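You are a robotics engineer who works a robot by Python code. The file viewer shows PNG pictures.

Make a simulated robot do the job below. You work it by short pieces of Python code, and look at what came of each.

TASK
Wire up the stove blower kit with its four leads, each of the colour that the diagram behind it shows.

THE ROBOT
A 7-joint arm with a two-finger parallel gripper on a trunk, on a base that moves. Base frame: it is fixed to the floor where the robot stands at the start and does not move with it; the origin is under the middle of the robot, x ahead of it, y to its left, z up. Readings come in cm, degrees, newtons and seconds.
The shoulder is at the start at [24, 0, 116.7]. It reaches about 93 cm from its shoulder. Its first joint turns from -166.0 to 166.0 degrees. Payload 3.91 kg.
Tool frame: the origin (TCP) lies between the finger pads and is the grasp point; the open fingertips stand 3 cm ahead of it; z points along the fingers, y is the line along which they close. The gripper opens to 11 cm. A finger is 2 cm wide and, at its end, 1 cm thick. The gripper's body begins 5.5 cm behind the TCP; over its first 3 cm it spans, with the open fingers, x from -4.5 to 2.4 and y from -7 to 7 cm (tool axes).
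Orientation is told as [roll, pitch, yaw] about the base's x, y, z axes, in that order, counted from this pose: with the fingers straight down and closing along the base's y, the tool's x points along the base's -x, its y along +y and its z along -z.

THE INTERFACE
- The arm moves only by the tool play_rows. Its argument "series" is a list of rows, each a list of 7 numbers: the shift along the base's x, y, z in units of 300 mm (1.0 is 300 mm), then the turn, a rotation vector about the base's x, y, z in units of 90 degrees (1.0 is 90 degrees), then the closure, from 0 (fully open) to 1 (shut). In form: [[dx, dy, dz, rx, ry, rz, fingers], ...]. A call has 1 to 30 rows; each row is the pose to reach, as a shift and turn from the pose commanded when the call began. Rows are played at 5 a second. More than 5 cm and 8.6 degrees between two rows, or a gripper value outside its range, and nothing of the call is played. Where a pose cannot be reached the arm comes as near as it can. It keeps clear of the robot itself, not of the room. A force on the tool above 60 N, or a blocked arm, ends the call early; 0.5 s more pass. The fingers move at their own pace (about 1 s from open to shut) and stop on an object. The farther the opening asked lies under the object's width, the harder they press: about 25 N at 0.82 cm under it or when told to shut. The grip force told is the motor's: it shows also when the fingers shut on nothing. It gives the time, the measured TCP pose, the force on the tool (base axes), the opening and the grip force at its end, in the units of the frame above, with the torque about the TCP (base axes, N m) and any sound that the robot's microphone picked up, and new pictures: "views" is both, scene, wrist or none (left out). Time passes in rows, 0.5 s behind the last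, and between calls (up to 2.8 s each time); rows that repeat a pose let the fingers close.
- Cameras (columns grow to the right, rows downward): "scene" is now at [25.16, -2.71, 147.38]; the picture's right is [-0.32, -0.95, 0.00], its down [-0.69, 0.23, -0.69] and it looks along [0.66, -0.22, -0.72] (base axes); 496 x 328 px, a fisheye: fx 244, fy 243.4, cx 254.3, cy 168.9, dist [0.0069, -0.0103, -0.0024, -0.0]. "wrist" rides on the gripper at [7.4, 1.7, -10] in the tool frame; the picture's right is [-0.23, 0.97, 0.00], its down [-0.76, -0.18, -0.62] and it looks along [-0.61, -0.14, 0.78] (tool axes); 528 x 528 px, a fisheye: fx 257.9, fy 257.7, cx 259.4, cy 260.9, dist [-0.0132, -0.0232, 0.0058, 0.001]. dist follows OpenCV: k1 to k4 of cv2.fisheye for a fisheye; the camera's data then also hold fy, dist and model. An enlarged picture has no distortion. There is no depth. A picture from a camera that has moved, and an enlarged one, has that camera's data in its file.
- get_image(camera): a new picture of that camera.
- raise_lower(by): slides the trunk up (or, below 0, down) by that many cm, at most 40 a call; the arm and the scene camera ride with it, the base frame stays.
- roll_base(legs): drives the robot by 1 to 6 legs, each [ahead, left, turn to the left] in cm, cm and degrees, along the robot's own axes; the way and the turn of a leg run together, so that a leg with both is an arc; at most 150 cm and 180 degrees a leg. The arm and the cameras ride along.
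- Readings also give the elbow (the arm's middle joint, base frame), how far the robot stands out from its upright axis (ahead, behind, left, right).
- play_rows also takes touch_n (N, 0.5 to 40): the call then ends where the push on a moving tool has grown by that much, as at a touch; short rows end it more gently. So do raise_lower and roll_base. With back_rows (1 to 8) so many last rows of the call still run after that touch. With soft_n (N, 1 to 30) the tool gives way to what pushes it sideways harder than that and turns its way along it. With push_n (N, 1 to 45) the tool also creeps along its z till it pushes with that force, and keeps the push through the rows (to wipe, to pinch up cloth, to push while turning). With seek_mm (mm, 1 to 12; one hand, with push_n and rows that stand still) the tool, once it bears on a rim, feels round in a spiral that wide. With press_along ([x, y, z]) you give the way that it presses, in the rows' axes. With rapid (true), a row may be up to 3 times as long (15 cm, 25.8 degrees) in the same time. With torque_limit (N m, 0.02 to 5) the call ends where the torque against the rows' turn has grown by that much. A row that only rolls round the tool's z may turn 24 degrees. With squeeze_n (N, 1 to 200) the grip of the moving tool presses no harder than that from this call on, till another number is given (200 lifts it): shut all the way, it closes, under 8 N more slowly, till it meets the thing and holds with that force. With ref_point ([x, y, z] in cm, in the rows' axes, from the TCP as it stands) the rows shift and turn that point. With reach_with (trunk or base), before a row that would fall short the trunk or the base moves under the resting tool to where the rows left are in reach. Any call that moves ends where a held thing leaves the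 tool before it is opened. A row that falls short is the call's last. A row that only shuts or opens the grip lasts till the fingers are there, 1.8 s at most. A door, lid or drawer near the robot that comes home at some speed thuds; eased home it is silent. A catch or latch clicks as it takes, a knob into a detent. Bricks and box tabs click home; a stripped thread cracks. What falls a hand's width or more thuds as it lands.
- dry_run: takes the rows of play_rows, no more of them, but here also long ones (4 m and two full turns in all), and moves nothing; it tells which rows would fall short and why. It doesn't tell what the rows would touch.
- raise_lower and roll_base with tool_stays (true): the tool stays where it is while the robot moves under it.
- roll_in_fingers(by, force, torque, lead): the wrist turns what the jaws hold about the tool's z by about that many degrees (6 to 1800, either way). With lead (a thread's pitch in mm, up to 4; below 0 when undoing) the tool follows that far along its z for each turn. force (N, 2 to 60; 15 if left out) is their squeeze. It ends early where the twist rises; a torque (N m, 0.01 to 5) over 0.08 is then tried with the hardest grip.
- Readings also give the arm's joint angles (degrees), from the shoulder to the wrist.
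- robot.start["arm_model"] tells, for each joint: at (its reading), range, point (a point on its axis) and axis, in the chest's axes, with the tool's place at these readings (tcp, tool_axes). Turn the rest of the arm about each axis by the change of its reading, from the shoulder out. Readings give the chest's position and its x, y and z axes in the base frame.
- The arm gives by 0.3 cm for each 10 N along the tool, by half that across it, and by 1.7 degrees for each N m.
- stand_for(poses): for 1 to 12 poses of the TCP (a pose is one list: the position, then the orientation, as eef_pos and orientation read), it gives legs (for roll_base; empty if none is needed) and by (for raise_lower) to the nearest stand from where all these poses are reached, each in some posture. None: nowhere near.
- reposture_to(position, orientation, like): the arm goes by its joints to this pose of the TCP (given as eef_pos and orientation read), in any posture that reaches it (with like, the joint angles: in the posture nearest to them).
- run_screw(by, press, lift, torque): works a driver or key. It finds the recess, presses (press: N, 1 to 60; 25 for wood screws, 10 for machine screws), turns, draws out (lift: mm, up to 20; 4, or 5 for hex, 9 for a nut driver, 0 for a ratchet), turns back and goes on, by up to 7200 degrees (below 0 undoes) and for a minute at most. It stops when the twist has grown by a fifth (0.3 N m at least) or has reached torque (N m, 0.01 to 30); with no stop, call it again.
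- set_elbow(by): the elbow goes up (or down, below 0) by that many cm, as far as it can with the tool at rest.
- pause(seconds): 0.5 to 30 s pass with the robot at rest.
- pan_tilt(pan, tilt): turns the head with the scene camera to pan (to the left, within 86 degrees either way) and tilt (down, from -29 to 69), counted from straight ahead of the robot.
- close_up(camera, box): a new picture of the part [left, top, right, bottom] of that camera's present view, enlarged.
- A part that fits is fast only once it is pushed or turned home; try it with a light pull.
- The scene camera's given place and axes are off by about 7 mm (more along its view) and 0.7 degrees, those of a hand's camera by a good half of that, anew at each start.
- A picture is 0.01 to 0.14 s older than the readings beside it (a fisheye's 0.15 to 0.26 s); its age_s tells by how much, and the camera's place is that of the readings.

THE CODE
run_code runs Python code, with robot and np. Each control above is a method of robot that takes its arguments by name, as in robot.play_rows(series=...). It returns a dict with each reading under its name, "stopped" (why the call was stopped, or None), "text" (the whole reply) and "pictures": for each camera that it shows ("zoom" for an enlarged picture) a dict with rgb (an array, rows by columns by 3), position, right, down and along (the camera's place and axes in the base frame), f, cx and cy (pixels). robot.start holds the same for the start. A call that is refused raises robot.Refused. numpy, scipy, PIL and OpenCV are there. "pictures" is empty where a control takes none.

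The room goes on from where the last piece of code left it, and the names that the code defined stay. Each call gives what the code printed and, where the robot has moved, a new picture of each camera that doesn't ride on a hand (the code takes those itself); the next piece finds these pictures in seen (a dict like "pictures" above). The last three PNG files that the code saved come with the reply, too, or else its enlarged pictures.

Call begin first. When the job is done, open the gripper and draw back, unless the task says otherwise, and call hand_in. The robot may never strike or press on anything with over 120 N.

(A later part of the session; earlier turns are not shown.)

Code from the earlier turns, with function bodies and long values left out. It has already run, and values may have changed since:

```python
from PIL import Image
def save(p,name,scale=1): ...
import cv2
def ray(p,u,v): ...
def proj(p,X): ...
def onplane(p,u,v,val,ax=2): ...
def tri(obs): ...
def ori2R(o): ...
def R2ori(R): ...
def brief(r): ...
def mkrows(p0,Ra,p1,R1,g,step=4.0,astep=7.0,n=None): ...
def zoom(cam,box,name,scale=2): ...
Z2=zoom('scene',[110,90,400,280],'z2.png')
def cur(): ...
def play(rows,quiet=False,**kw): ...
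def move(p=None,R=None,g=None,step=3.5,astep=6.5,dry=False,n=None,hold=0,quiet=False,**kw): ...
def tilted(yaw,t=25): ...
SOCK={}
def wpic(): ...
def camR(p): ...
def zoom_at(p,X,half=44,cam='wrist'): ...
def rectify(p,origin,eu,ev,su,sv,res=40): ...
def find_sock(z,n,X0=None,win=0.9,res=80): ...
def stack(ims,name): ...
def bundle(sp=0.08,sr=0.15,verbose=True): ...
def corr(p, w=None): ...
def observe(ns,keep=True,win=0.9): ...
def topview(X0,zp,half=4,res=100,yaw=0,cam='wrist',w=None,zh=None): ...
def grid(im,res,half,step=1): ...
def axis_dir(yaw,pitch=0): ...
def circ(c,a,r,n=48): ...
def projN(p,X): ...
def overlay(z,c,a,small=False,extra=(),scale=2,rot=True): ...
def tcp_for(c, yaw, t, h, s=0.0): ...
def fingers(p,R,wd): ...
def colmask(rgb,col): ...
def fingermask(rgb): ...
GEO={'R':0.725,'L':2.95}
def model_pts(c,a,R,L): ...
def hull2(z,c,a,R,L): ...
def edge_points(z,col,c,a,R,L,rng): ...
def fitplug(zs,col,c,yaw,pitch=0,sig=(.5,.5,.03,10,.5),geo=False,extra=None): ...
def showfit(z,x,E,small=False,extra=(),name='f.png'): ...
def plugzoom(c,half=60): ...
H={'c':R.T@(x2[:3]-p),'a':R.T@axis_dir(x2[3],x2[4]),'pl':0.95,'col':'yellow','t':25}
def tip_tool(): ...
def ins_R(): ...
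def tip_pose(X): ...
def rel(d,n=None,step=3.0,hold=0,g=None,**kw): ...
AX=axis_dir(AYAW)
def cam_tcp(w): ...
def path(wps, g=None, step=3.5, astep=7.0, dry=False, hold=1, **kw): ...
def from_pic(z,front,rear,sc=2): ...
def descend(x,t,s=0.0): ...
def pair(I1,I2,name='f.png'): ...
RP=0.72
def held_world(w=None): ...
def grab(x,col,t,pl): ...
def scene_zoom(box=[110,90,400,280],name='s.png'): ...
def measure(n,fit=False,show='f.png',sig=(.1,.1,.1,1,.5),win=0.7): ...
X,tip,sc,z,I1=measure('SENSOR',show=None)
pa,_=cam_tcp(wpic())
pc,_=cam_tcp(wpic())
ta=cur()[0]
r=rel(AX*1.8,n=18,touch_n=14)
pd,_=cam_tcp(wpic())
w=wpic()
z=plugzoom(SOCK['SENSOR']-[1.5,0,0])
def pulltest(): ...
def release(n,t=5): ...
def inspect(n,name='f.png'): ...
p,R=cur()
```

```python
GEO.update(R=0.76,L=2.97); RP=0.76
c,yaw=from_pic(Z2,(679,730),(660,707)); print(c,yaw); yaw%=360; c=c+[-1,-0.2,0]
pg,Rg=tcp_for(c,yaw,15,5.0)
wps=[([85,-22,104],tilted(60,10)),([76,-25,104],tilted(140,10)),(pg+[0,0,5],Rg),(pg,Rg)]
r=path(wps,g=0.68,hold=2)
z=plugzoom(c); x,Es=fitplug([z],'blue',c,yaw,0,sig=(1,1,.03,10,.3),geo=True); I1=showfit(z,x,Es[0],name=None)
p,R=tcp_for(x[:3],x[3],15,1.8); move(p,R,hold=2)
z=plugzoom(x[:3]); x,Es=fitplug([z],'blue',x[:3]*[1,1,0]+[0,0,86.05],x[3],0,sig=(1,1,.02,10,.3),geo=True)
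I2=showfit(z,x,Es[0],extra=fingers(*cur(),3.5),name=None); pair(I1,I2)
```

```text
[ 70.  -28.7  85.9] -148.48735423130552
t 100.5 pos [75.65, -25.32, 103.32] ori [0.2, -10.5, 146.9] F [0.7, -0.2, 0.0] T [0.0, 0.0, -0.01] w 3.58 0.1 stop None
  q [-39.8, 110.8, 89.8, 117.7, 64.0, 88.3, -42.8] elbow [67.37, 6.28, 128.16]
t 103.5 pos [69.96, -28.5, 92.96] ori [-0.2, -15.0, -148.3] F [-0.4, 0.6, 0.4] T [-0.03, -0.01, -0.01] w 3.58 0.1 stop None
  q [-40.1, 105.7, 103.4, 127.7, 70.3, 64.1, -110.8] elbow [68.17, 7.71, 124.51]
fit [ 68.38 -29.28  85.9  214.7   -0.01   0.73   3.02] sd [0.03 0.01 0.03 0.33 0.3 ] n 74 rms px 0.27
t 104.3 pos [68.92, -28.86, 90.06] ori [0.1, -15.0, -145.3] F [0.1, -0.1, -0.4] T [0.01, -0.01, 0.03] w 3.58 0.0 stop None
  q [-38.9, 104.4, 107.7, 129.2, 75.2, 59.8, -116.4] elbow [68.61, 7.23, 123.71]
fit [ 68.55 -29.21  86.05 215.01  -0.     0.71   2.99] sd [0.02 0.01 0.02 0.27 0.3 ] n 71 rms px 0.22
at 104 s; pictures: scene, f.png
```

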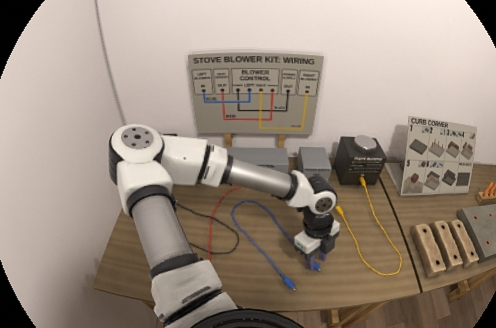

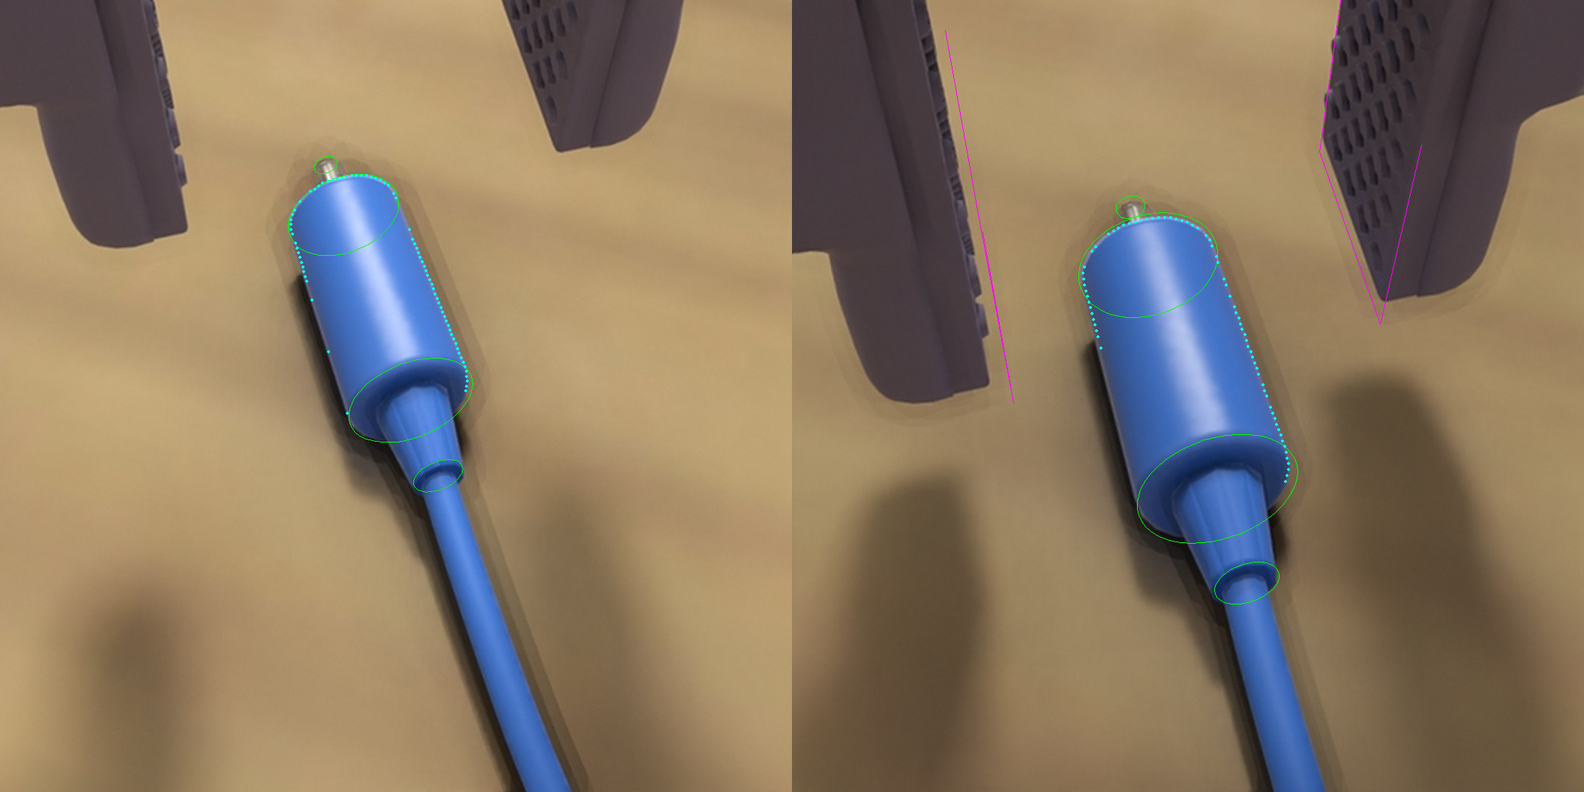

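```python
GEO.update(R=0.72,L=3.0); RP=0.72
r=descend(x,15,s=-0.05); rel([0,0,0.08],hold=1,quiet=True)
I=grab(x,'blue',15,0.95); I.save('f.png')
p,R=cur()
r=path([(p+[1,0,6],R),([71,-26,98],tilted(160,15)),([74,-20,98],tilted(100,15)),([79,-15,98],tilted(50,15))],step=2.0,astep=5)
save(wpic(),'w.png',1.5)
```

```text
t 107.7 pos [69.27, -28.61, 88.08] ori [0.1, -15.0, -145.3] F [-0.6, -0.2, -0.4] T [0.04, -0.02, 0.02] w 3.58 0.0 stop stopped in row 10: the force on the tool changed by as much as was asked; the commanded pose now lies on the row's line, as far along as the tool got
  q [-38.5, 102.5, 110.0, 128.3, 77.8, 59.1, -116.2] elbow [69.09, 7.28, 122.71]
 touch z 84.92340788959665
fit [ 68.48 -29.19  85.96 214.83   0.02   0.72   3.  ] sd [0.05 0.02 0.04 0.22 0.2 ] n 81 rms px 0.52
 before [-0.3  -0.01  2.37] [-0.97  0.    0.26]
t 110.1 pos [69.2, -28.48, 88.28] ori [0.2, -15.0, -144.9] F [0.0, 0.6, -0.6] T [0.0, -0.01, 0.03] w 1.37 25.0 stop None
  q [-38.7, 102.6, 110.0, 128.4, 77.8, 59.1, -116.4] elbow [68.74, 7.39, 122.42]
t 110.8 pos [69.16, -28.49, 90.67] ori [0.1, -14.9, -144.9] F [0.2, -0.4, 0.1] T [-0.01, 0.0, -0.02] w 1.37 25.3 stop None
  q [-39.8, 104.6, 106.5, 129.3, 74.4, 60.7, -116.1] elbow [68.27, 7.82, 123.62]
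fit [  68.45  -29.14   88.47 -145.47    0.08    0.72    3.  ] sd [0.06 0.04 0.05 0.53 0.48] n 27 rms px 0.26
 after [-0.29 -0.03  2.34] [-0.97 -0.01  0.25]
t 115.7 pos [72.35, -23.06, 98.13] ori [0.1, -15.0, 132.2] F [0.0, 0.6, 0.0] T [0.0, -0.02, 0.0] w 1.37 25.4 stop None
  q [-39.9, 104.4, 94.1, 124.2, 71.5, 90.9, -34.4] elbow [68.05, 7.64, 124.36]
t 119.6 pos [78.91, -15.2, 98.13] ori [0.1, -14.9, 49.8] F [-0.3, 0.2, 0.2] T [0.0, 0.02, 0.0] w 1.37 25.2 stop None
  q [-53.9, 102.9, 92.7, 129.2, 93.7, 88.5, 54.5] elbow [62.65, 14.28, 123.86]
at 120 s; pictures: scene, f.png, w.png
```

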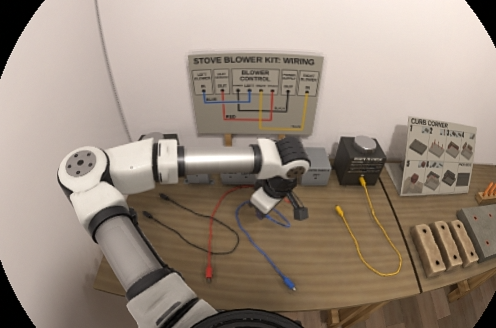

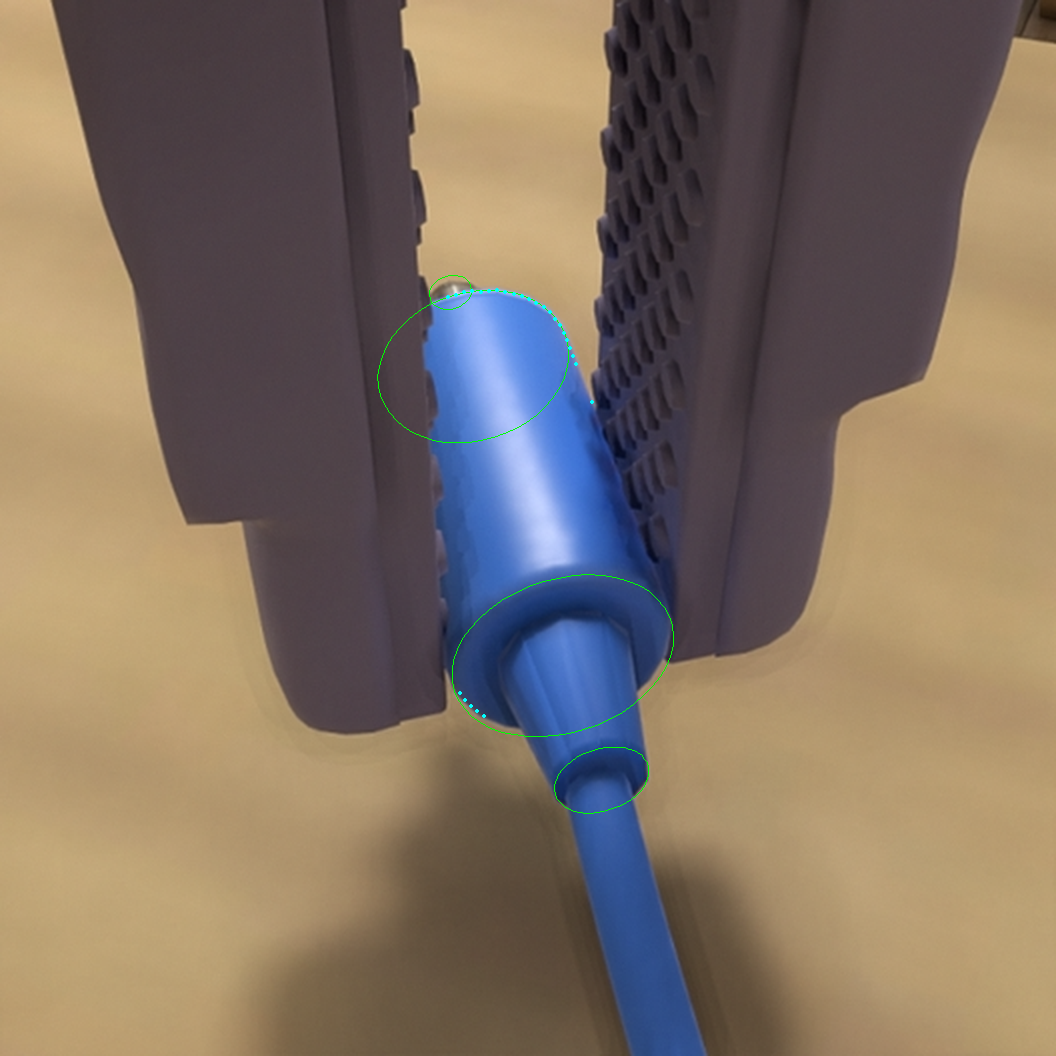

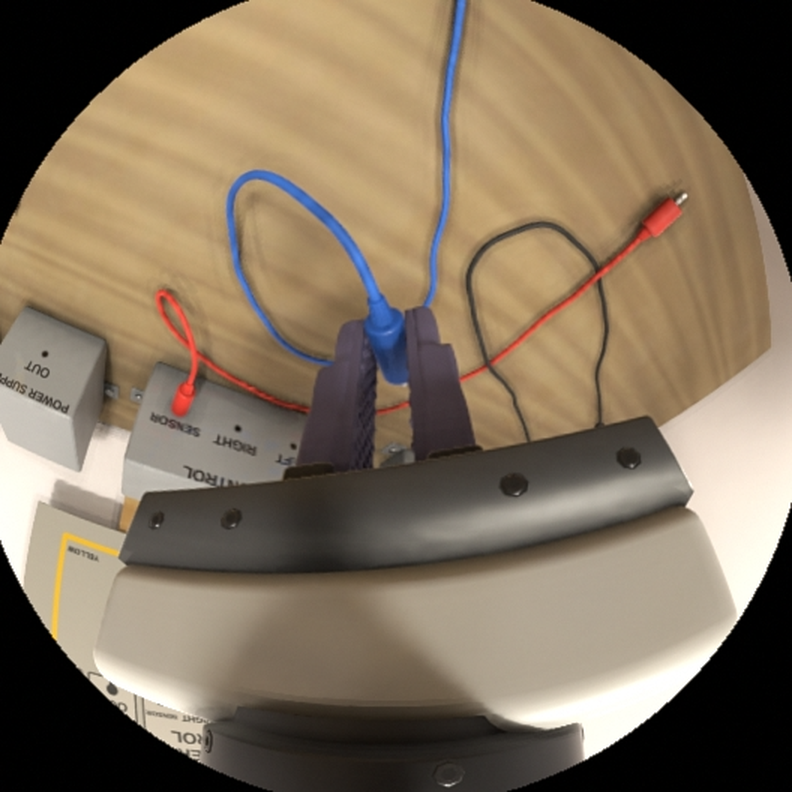

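```python
H['a'][1]=0.0
def approach(n,via=()):
    pi_,Ri=tip_pose(SOCK[n]-1.3*AX+[0,0.55,0])
    wps=[(p,Ri if R is None else R) for p,R in via]+[(pi_+[-3,0,1.5],Ri),(pi_,Ri)]
    r=path(wps,step=2.0,astep=5,hold=2)
    save(wpic(),'w.png',1.5)
    return measure(n)
def offset(n,X,tip):
    # share the height residual between the camera's x and z noise
    d=X-tip; w=wpic(); v=X-w['position']; k=-v[2]/v[0]; rz=X[2]-SOCK[n][2]
    dx=k*rz/(1+k*k); return d+np.array([dx,0,-k*dx])
X,tip,sc,z,I=approach('LEFT',[([86,-10,97],None)])
print(offset('LEFT',X,tip))
```

```text
t 123.6 pos [95.44, -8.61, 91.16] ori [-0.2, -14.8, -0.2] F [-0.3, 0.3, -0.2] T [0.02, -0.04, 0.01] w 1.37 24.7 stop None
  q [-53.6, 93.6, 99.4, 100.6, 99.4, 70.0, 130.8] elbow [63.29, 14.67, 117.0]
fit [96.29 -8.68 89.08  0.04 -0.01  0.72  3.  ] sd [0.08 0.02 0.06 0.65 0.49] n 35 rms px 0.87
 in tool [-0.29 -0.02  2.35] [-0.97  0.01  0.26] kept [-0.29 -0.03  2.34]
 socket [100.06  -9.42  89.08] 0.89 tip [98.74 -8.68 89.08] diff [ 1.31 -0.75 -0.01] diff(kept) [ 1.31 -0.72 -0.02]
[ 1.28 -0.75  0.01]
at 124 s; pictures: scene, w.png, f.png
```

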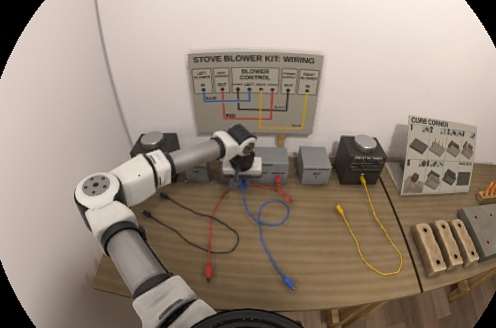

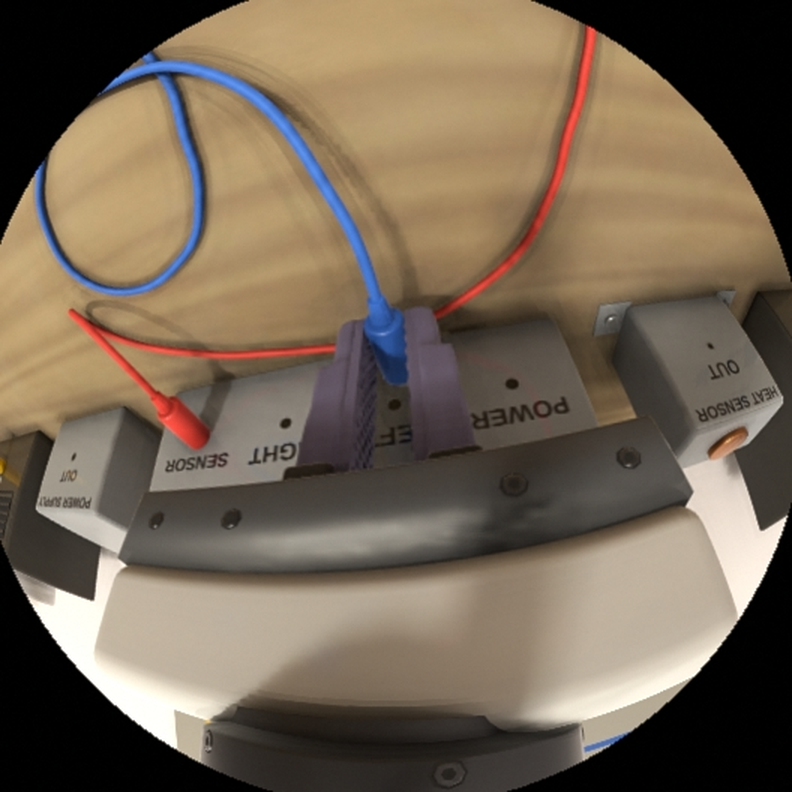

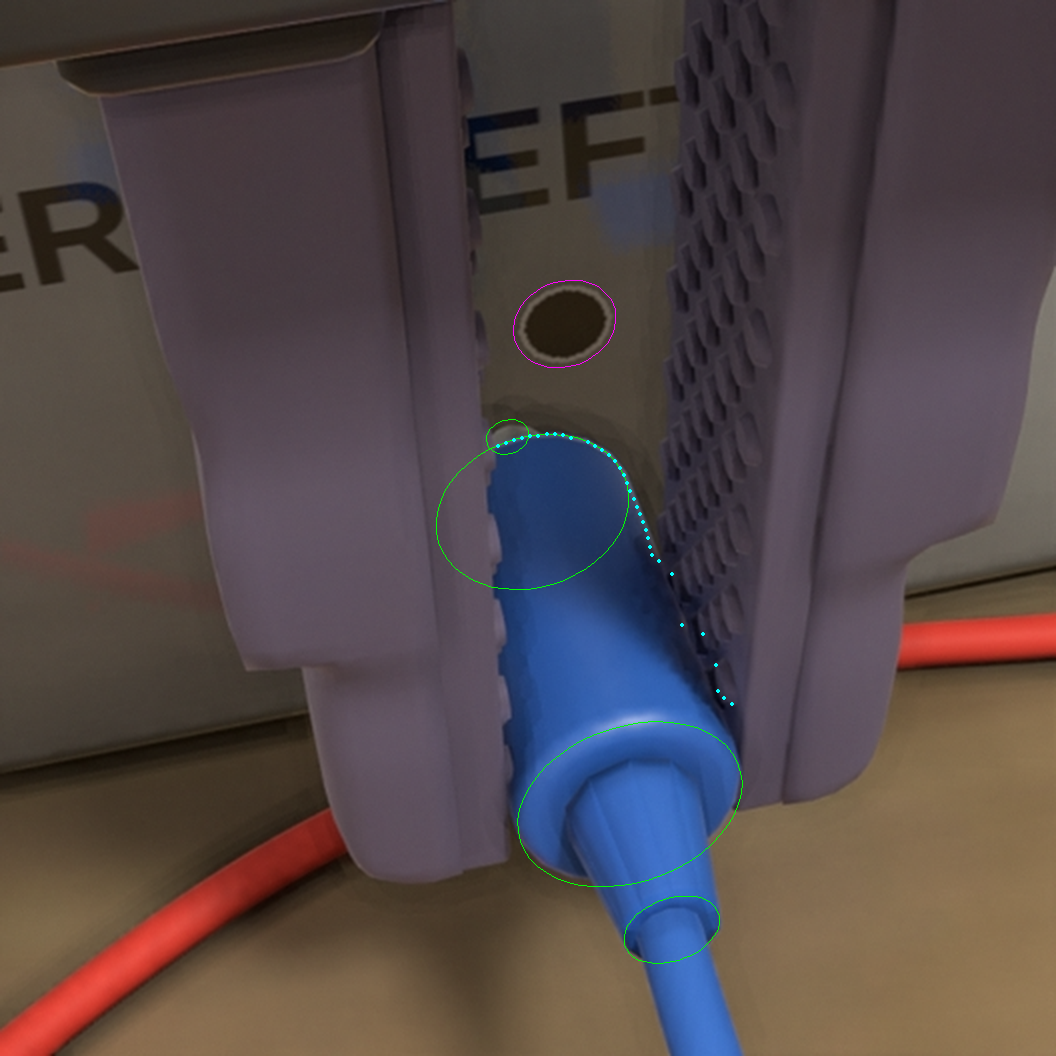

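```python
def align_touch(n,d,gap=0.8):
    rel([d[0]-gap,d[1],d[2]],hold=2)
    X,tip,sc,z,I1=measure(n,show=None,win=0.5)
    if sc>0.45:
        e=offset(n,X,tip); print(' rest',e); rel([0,0.7*np.clip(e[1],-.2,.2),0.5*np.clip(e[2],-.2,.2)],hold=1,quiet=True)
    pa,_=cam_tcp(wpic()); ta=cur()[0]
    r=rel(AX*1.7,n=17,touch_n=3)
    pc,_=cam_tcp(wpic()); print(' went',pc-pa,cur()[0]-ta)
    r=rel([0,0,0],hold=3,quiet=True); print(' mean',r.get('mean force'))
    z=plugzoom(SOCK[n]-[1.5,0,0]); pair(I1,overlay(z,None,None))
    p,R=cam_tcp(wpic()); print(' tip',p+R@tip_tool(),'socket',SOCK[n])
align_touch('LEFT',[1.28,-0.73,0.0])
```

```text
t 124.2 pos [95.83, -9.35, 91.19] ori [-0.2, -14.8, -0.2] F [-1.2, -0.1, -0.4] T [-0.02, -0.01, 0.02] w 1.37 25.1 stop None
  q [-52.3, 93.5, 99.4, 99.7, 99.4, 70.2, 130.3] elbow [63.83, 14.15, 116.89]
fit [96.8  -9.34 88.93 -0.5   0.01  0.72  3.  ] sd [0.08 0.02 0.06 0.58 0.49] n 33 rms px 0.43
 in tool [-0.29 -0.01  2.36] [-0.97 -0.    0.25] kept [-0.29 -0.03  2.34]
 socket [100.06  -9.36  89.03] 0.48 tip [99.25 -9.36 88.93] diff [ 0.8  -0.    0.09] diff(kept) [0.8  0.01 0.08]
 rest [ 0.74 -0.    0.13]
t 126.8 pos [96.65, -9.39, 91.31] ori [-0.1, -15.0, -0.3] F [0.1, 0.5, 2.0] T [0.03, -0.05, 0.03] w 1.37 25.4 stop stopped in row 8: the force on the tool changed by as much as was asked; the commanded pose now lies on the row's line, as far along as the tool got
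  q [-51.6, 93.5, 99.3, 98.1, 99.1, 70.0, 131.2] elbow [64.31, 13.94, 117.01]
 went [ 0.73 -0.   -0.19] [ 0.59 -0.02 -0.09]
 mean [0.0, -0.03, 2.18]
 tip [100.04  -9.5   89.12] socket [100.06  -9.44  89.14]
at 128 s; pictures: scene, f.png
```

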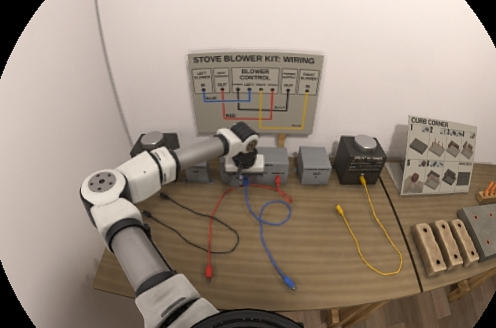

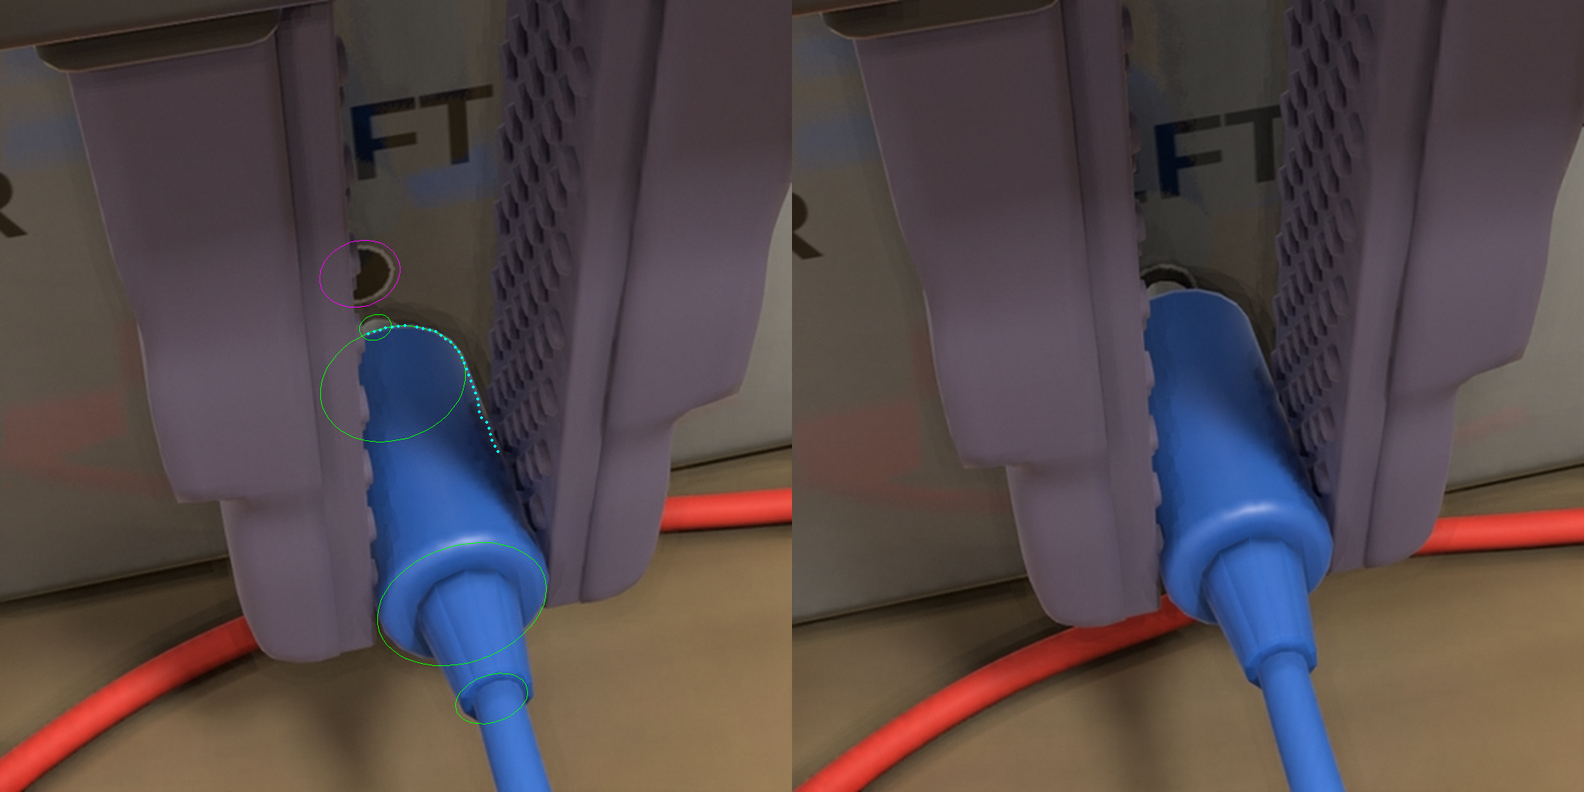

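```python
def heard(r): return [l for l in r['text'].split('\n') if 'heard' in l]
def push_home(n,adj=(0,0,0)):
    r=rel(adj,hold=3,quiet=True); print(' mean',r.get('mean force'))
    ta=cur()[0]
    r=rel(AX*1.8,n=18,touch_n=14); print(heard(r),cur()[0]-ta)
    p,R=cam_tcp(wpic()); ff=p+R@(H['c']+H['a']*1.5); print(' front face',ff,'socket',SOCK[n])
    return r,ff
r,ff=push_home('LEFT',[0,0,0.08])
if heard(r) and ff[0]>SOCK['LEFT'][0]-0.35:
    pulltest(); release('LEFT'); move([95,-9.6,102],tilted(0,0),hold=1)
inspect('LEFT'); save(wpic(),'w.png',1.5)
```

```text
mean [-0.04, -0.51, 0.39]
t 132.4 pos [97.53, -9.42, 91.32] ori [0.0, -14.0, -0.5] F [-3.4, 0.5, 2.2] T [0.03, 0.08, -0.01] w 1.37 24.1 stop stopped in row 17: the force on the tool changed by as much as was asked; the commanded pose now lies on the row's line, as far along as the tool got
  q [-50.1, 93.4, 99.2, 95.2, 97.8, 70.7, 133.1] elbow [64.93, 13.16, 117.03]
['heard: snap'] [ 0.93 -0.04 -0.01]
 front face [99.99 -9.47 89.2 ] socket [100.06  -9.44  89.14]
  pull 0 [-2.94, 0.3, -0.47] []
  pull 1 [-0.75, -0.21, -0.68] []
  pull 2 [0.01, 0.42, -0.41] []
  pull 3 [3.02, -0.37, -0.24] []
t 138.2 pos [97.55, -9.32, 91.43] ori [0.2, -14.4, -0.6] F [-3.3, -0.2, -0.3] T [0.0, 0.15, -0.01] w 1.37 24.9 stop stopped in row 12: the force on the tool changed by as much as was asked; the commanded pose now lies on the row's line, as far along as the tool got
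  q [-50.2, 93.5, 99.4, 95.6, 98.2, 70.4, 132.8] elbow [64.92, 13.4, 117.23]
[]
t 141.3 pos [94.88, -9.7, 102.27] ori [-0.5, -0.1, -0.1] F [-0.2, 0.1, -0.3] T [0.01, 0.02, 0.01] w 2.88 0.0 stop None
  q [-47.5, 101.5, 91.2, 88.7, 78.2, 88.8, 139.0] elbow [65.76, 11.58, 122.55]
at 141 s; pictures: scene, f.png, w.png
```

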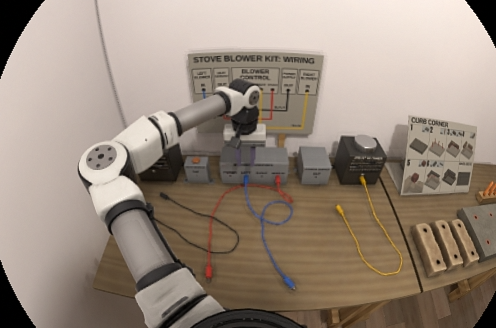

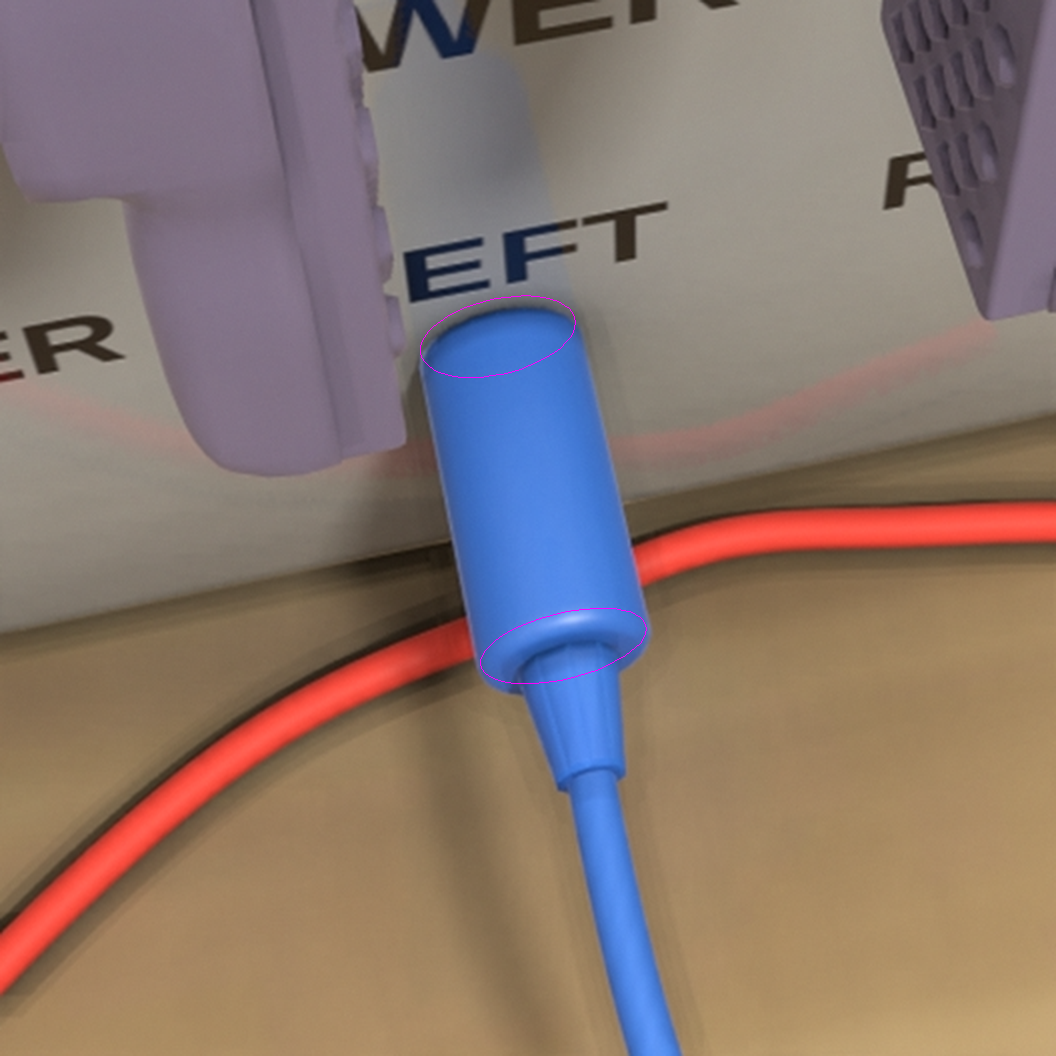

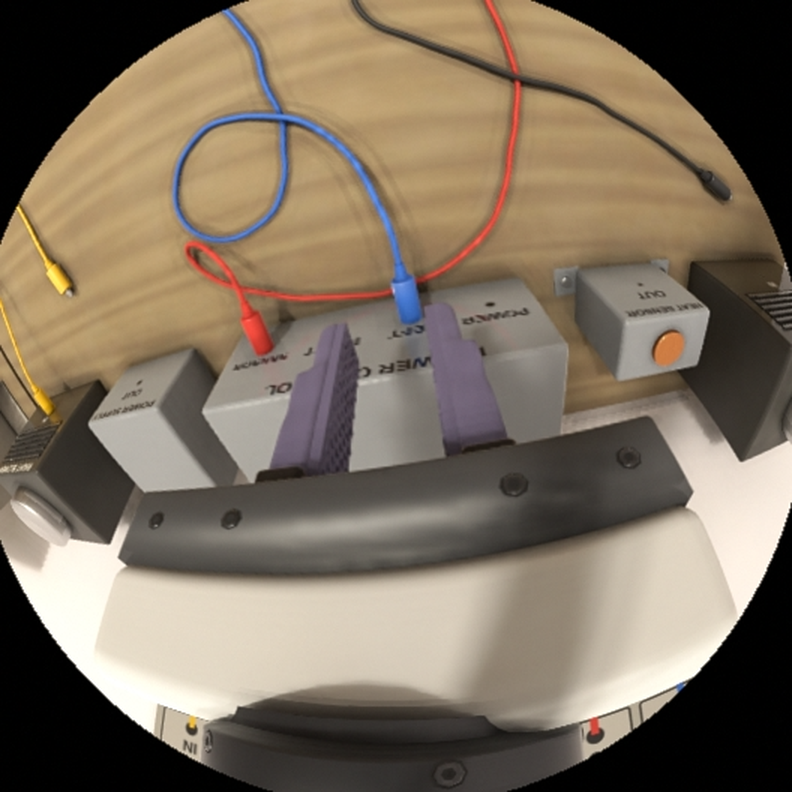

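```python
path([([88,0,103],tilted(0,15)),([86,13,100],tilted(0,25))],g=0.2,hold=2)
ims=[observe(['LB','HS','POWER'])[1]]
wA=wpic(); save(wA,'w.png',1.5)
path([([86,23,100],tilted(0,25))],hold=2)
ims.append(observe(['LB','HS'])[1]); stack(ims,'o.png')
im,G,zt=topview([92,19],86.0,12,40,0); Image.fromarray(grid(im,40,12,2)).save('t.png')
```

```text
t 143.6 pos [85.93, 13.04, 100.01] ori [0.1, -25.0, 0.1] F [0.0, 0.2, 0.7] T [0.01, 0.0, -0.03] w 8.79 0.1 stop None
  q [-89.8, 95.3, 88.9, 112.6, 95.3, 66.4, 154.4] elbow [42.75, 23.82, 118.85]
    LB [100.3   23.74  89.27] 0.43 0.36
    HS [100.23   7.78  89.2 ] 1.33 0.23
    POWER [100.11  -4.21  89.18] 1.25 0.315
t 144.7 pos [86.25, 22.86, 99.7] ori [0.1, -24.9, 0.1] F [0.5, -0.6, -0.5] T [-0.01, 0.0, 0.01] w 8.79 0.1 stop None
  q [-92.2, 93.4, 88.0, 99.3, 89.9, 66.9, 171.7] elbow [41.52, 24.12, 117.43]
    LB [100.3   23.54  89.17] 1.29 0.33
    HS [100.23   7.41  89.1 ] 0.42 0.2
at 145 s; pictures: scene, w.png, o.png, t.png
```

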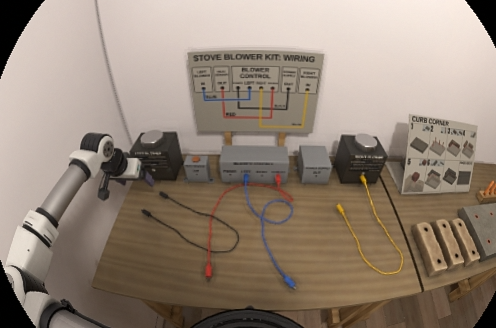

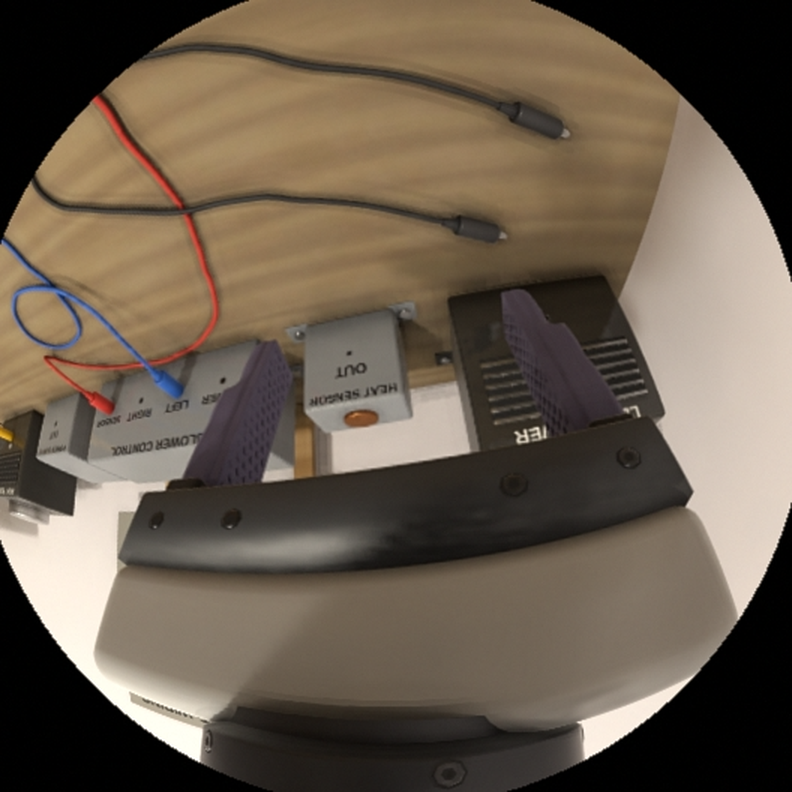

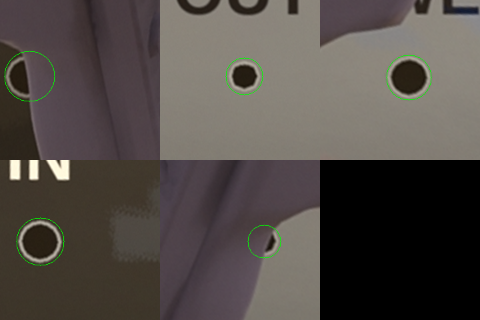

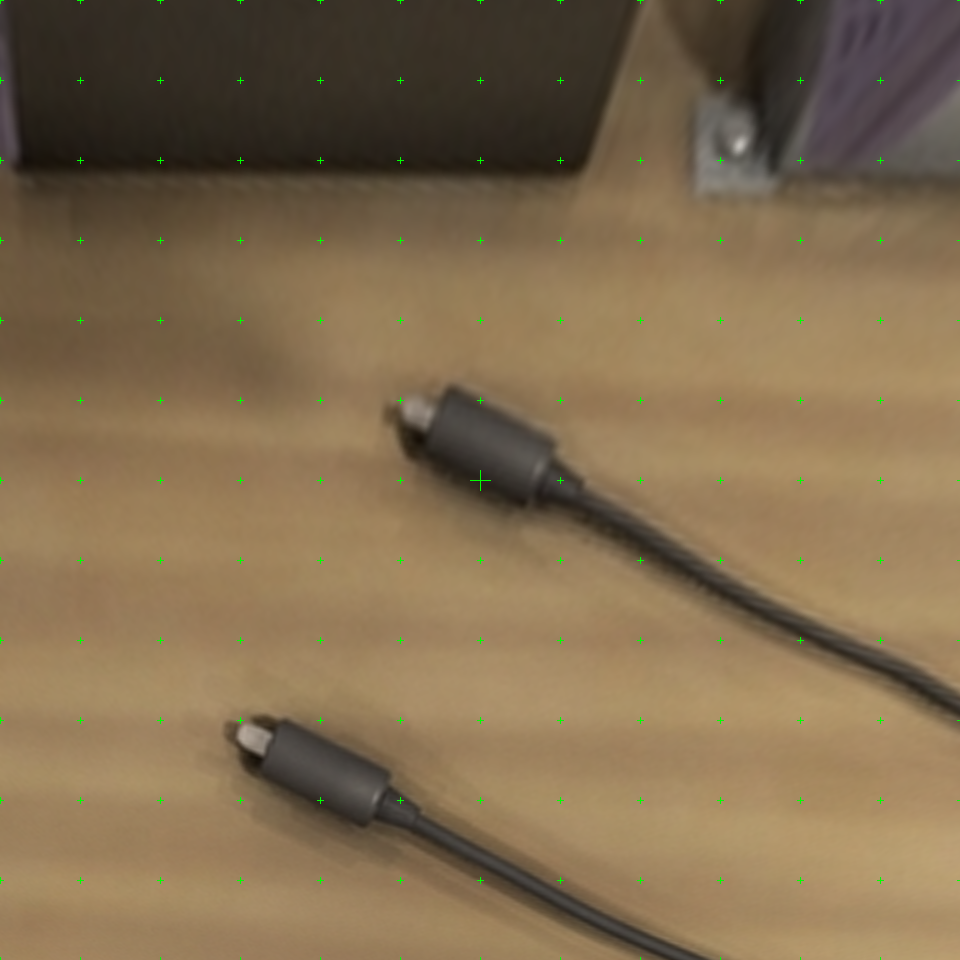

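```python
SOCK['LB']=np.array([100.35,23.55,89.15]); SOCK['HS']=np.array([100.23,7.8,89.15])
c=np.array([92.8,18.8,86.0]); yaw=63.4
pg,Rg=tcp_for(c,yaw,20,4.0)
wps=[([88,18,99],tilted(50,20)),(pg+[-1.5,0,3],Rg),(pg,Rg)]
path(wps,dry=True)
r=path(wps,g=0.68,hold=2,step=2.5)
z=plugzoom(c); x,Es=fitplug([z],'black',c,yaw,0,sig=(1,1,.03,10,.3),geo=True); I1=showfit(z,x,Es[0],extra=fingers(*cur(),3.5),name=None)
M=Image.fromarray((colmask(z['rgb'],'black')*255).astype(np.uint8)).convert('RGB').resize((1056,1056)).rotate(180)
pair(I1,M); save(wpic(),'w.png',1.5)
```

```text
every row is in reach
t 147.7 pos [92.37, 17.85, 92.26] ori [-0.3, -20.1, 63.7] F [0.1, 0.0, -1.0] T [0.01, -0.01, 0.0] w 3.51 0.0 stop None
  q [-70.1, 95.7, 100.8, 91.1, 104.9, 77.4, 92.2] elbow [54.54, 20.63, 118.03]
fit [92.83 19.08 86.   62.56 -0.03  0.62  3.07] sd [0.02 0.04 0.03 0.28 0.3 ] n 106 rms px 0.84
at 148 s; pictures: scene, f.png, w.png
```

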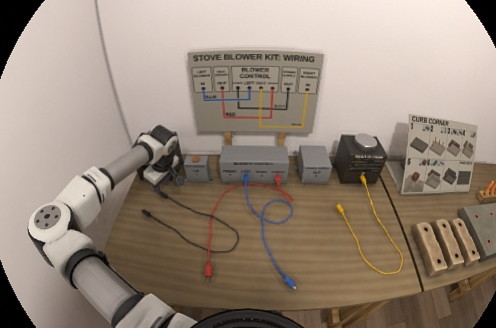

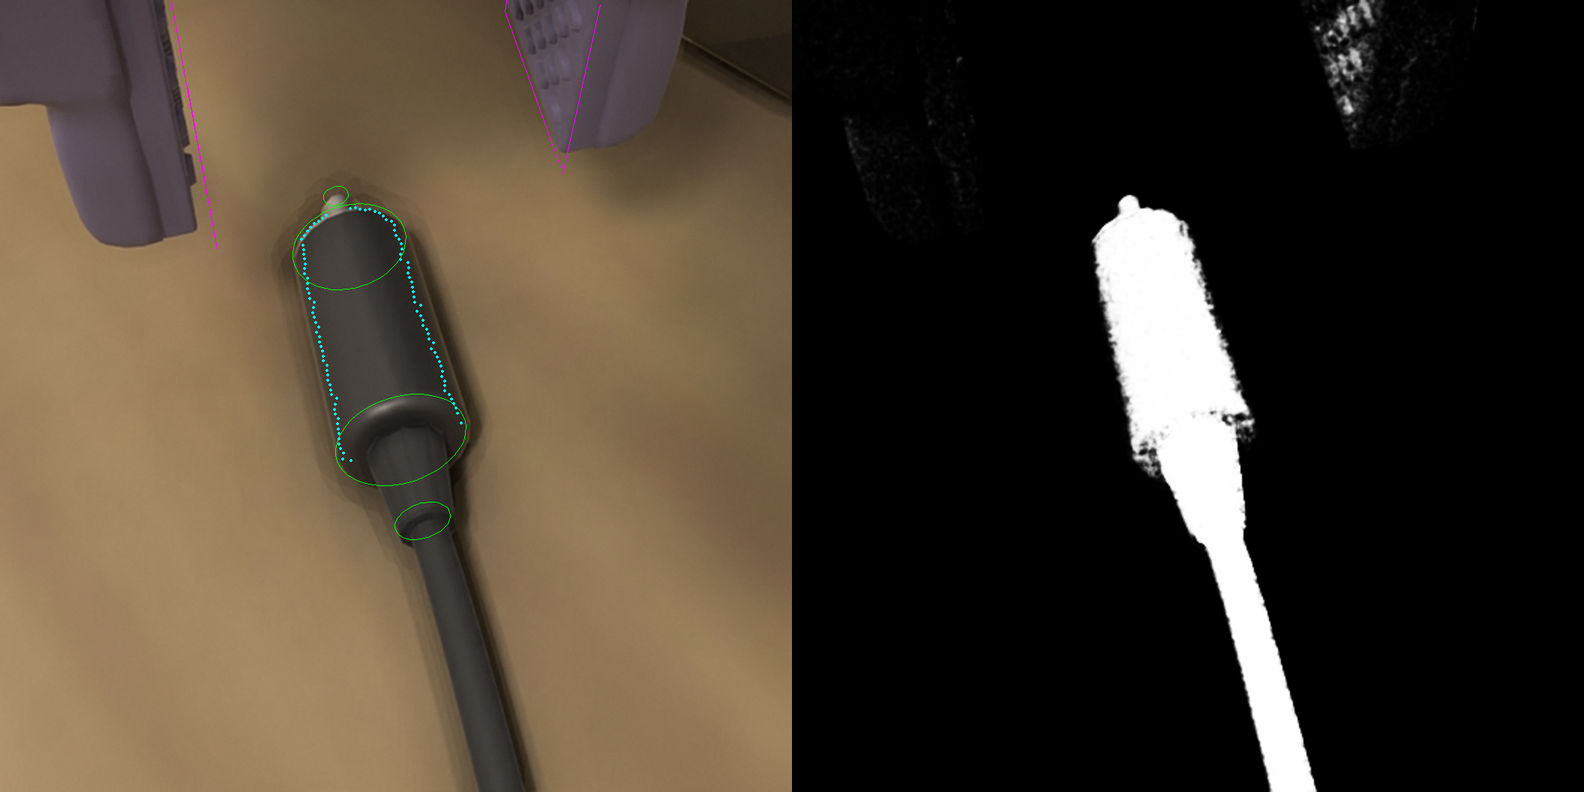

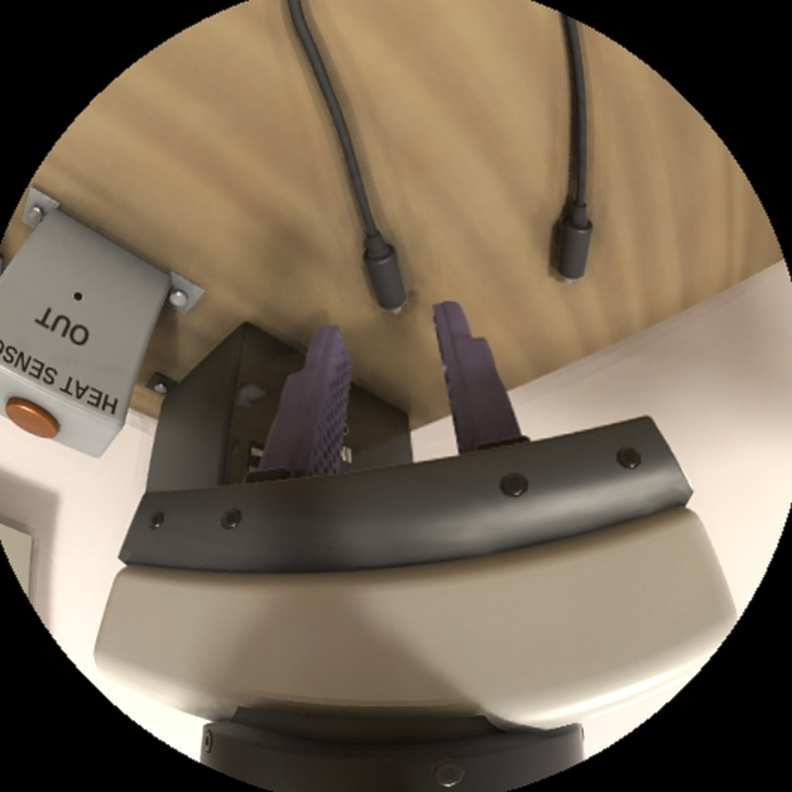

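```python
_cm=colmask
def colmask(rgb,col):
    if col!='black': return _cm(rgb,col)
    f=cv2.GaussianBlur(rgb.astype(np.float32),(0,0),1.0)+2; r,g,b=f[...,0],f[...,1],f[...,2]
    s=np.minimum(np.minimum((b/r-0.675)/0.03,(g/r-0.85)/0.015),(g/b-0.95)/0.015)
    return 1/(1+np.exp(-np.clip(s*2,-20,20)))
x,Es=fitplug([z],'black',x[:3],x[3],0,sig=(1,1,.03,10,.3),geo=True)
r=descend(x,20,s=-0.05); rel([0,0,0.08],hold=1,quiet=True)
p,R=cam_tcp(wpic()); zc=(p+R@[1,0,3])[2]+0.96
z=plugzoom(x[:3]); x,Es=fitplug([z],'black',x[:3]*[1,1,0]+[0,0,zc],x[3],0,sig=(1,1,.02,10,.3),geo=True)
print('in tool',R.T@(x[:3]-p),R.T@axis_dir(x[3],x[4]))
showfit(z,x,Es[0],extra=fingers(p,R,3.5))
```

```text
fit [92.8  19.01 86.   62.78 -0.06  0.69  3.1 ] sd [0.02 0.03 0.03 0.23 0.3 ] n 112 rms px 0.66
t 151.0 pos [92.12, 18.16, 88.21] ori [0.4, -19.9, 62.5] F [0.5, 0.5, 1.0] T [0.0, 0.02, 0.0] w 3.5 0.0 stop stopped in row 10: the force on the tool changed by as much as was asked; the commanded pose now lies on the row's line, as far along as the tool got
  q [-69.6, 93.1, 103.3, 90.0, 107.3, 75.2, 92.7] elbow [54.69, 20.59, 115.37]
 touch z 85.04882481123083
fit [92.75 18.93 85.91 62.15 -0.04  0.67  3.22] sd [0.02 0.02 0.02 0.23 0.3 ] n 100 rms px 1.14
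in tool [-0.23 -0.05  2.42] [-0.94 -0.01  0.34]
at 151 s; pictures: scene, f.png
```

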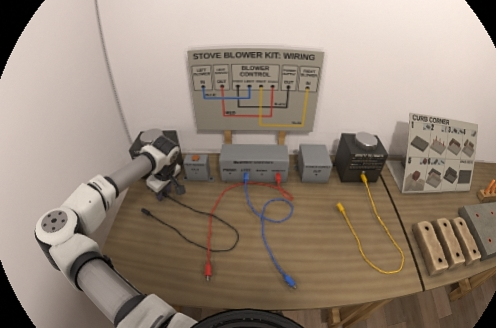

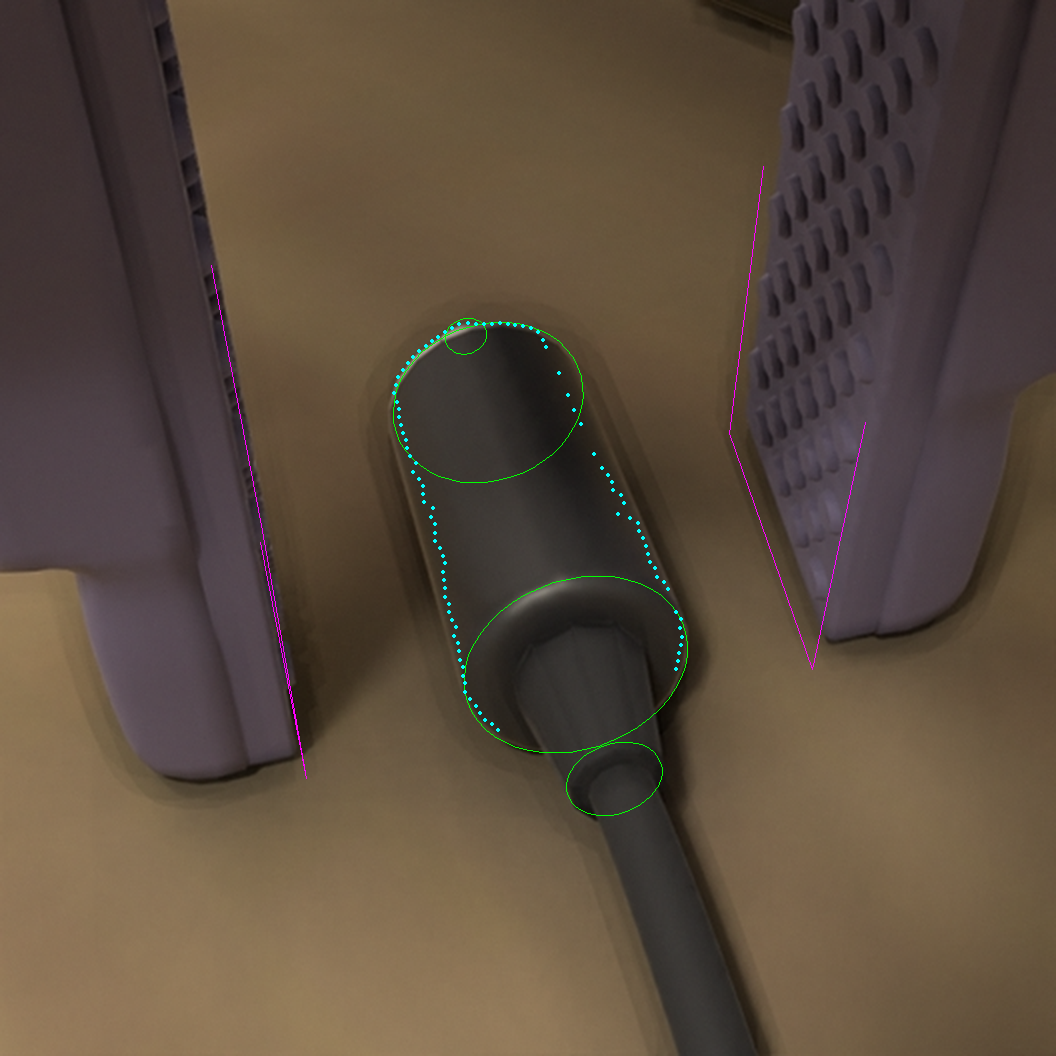

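```python
def grab_fixed(ct,col,t,pl):
    H.update(c=np.array(ct,float),a=np.array([-np.cos(np.radians(t)),0,np.sin(np.radians(t))]),pl=pl,col=col,t=t)
    play([[0,0,0,0,0,0,0.8]]*2+[[0,0,0,0,0,0,1]]*4)
    rel([0,0,2.5],hold=1)
    c,yw,pt=held_world(); z=plugzoom(c)
    return overlay(z,c,axis_dir(yw,pt),pl>1.2)
I=grab_fixed([-0.22,-0.02,2.42],'black',20,0.95); I.save('f.png')
p,R=cur()
r=path([(p+[-3,-2,3],R),([86,6,96],tilted(30,20)),([87,-2,96],tilted(5,20))],step=2.0,astep=5)
save(wpic(),'w.png',1.5)
```

```text
t 153.2 pos [92.28, 18.03, 88.31] ori [0.3, -19.9, 62.5] F [0.9, 0.3, 2.5] T [-0.01, 0.0, 0.0] w 1.35 25.3 stop None
  q [-69.6, 93.2, 103.2, 90.0, 107.2, 75.2, 92.7] elbow [54.69, 20.59, 115.37]
t 154.1 pos [92.22, 18.2, 90.71] ori [0.4, -19.9, 62.5] F [0.4, -0.4, 0.2] T [0.0, 0.0, -0.03] w 1.35 24.3 stop None
  q [-70.1, 95.2, 101.6, 90.7, 105.2, 76.7, 93.3] elbow [54.58, 20.66, 117.02]
t 157.6 pos [87.13, -2.06, 95.91] ori [-0.5, -20.1, 5.1] F [-0.4, -0.2, -0.6] T [0.03, -0.04, 0.01] w 1.38 25.6 stop None
  q [-73.1, 99.6, 93.8, 120.0, 99.8, 69.4, 124.6] elbow [52.82, 20.86, 119.97]
at 158 s; pictures: scene, f.png, w.png
```

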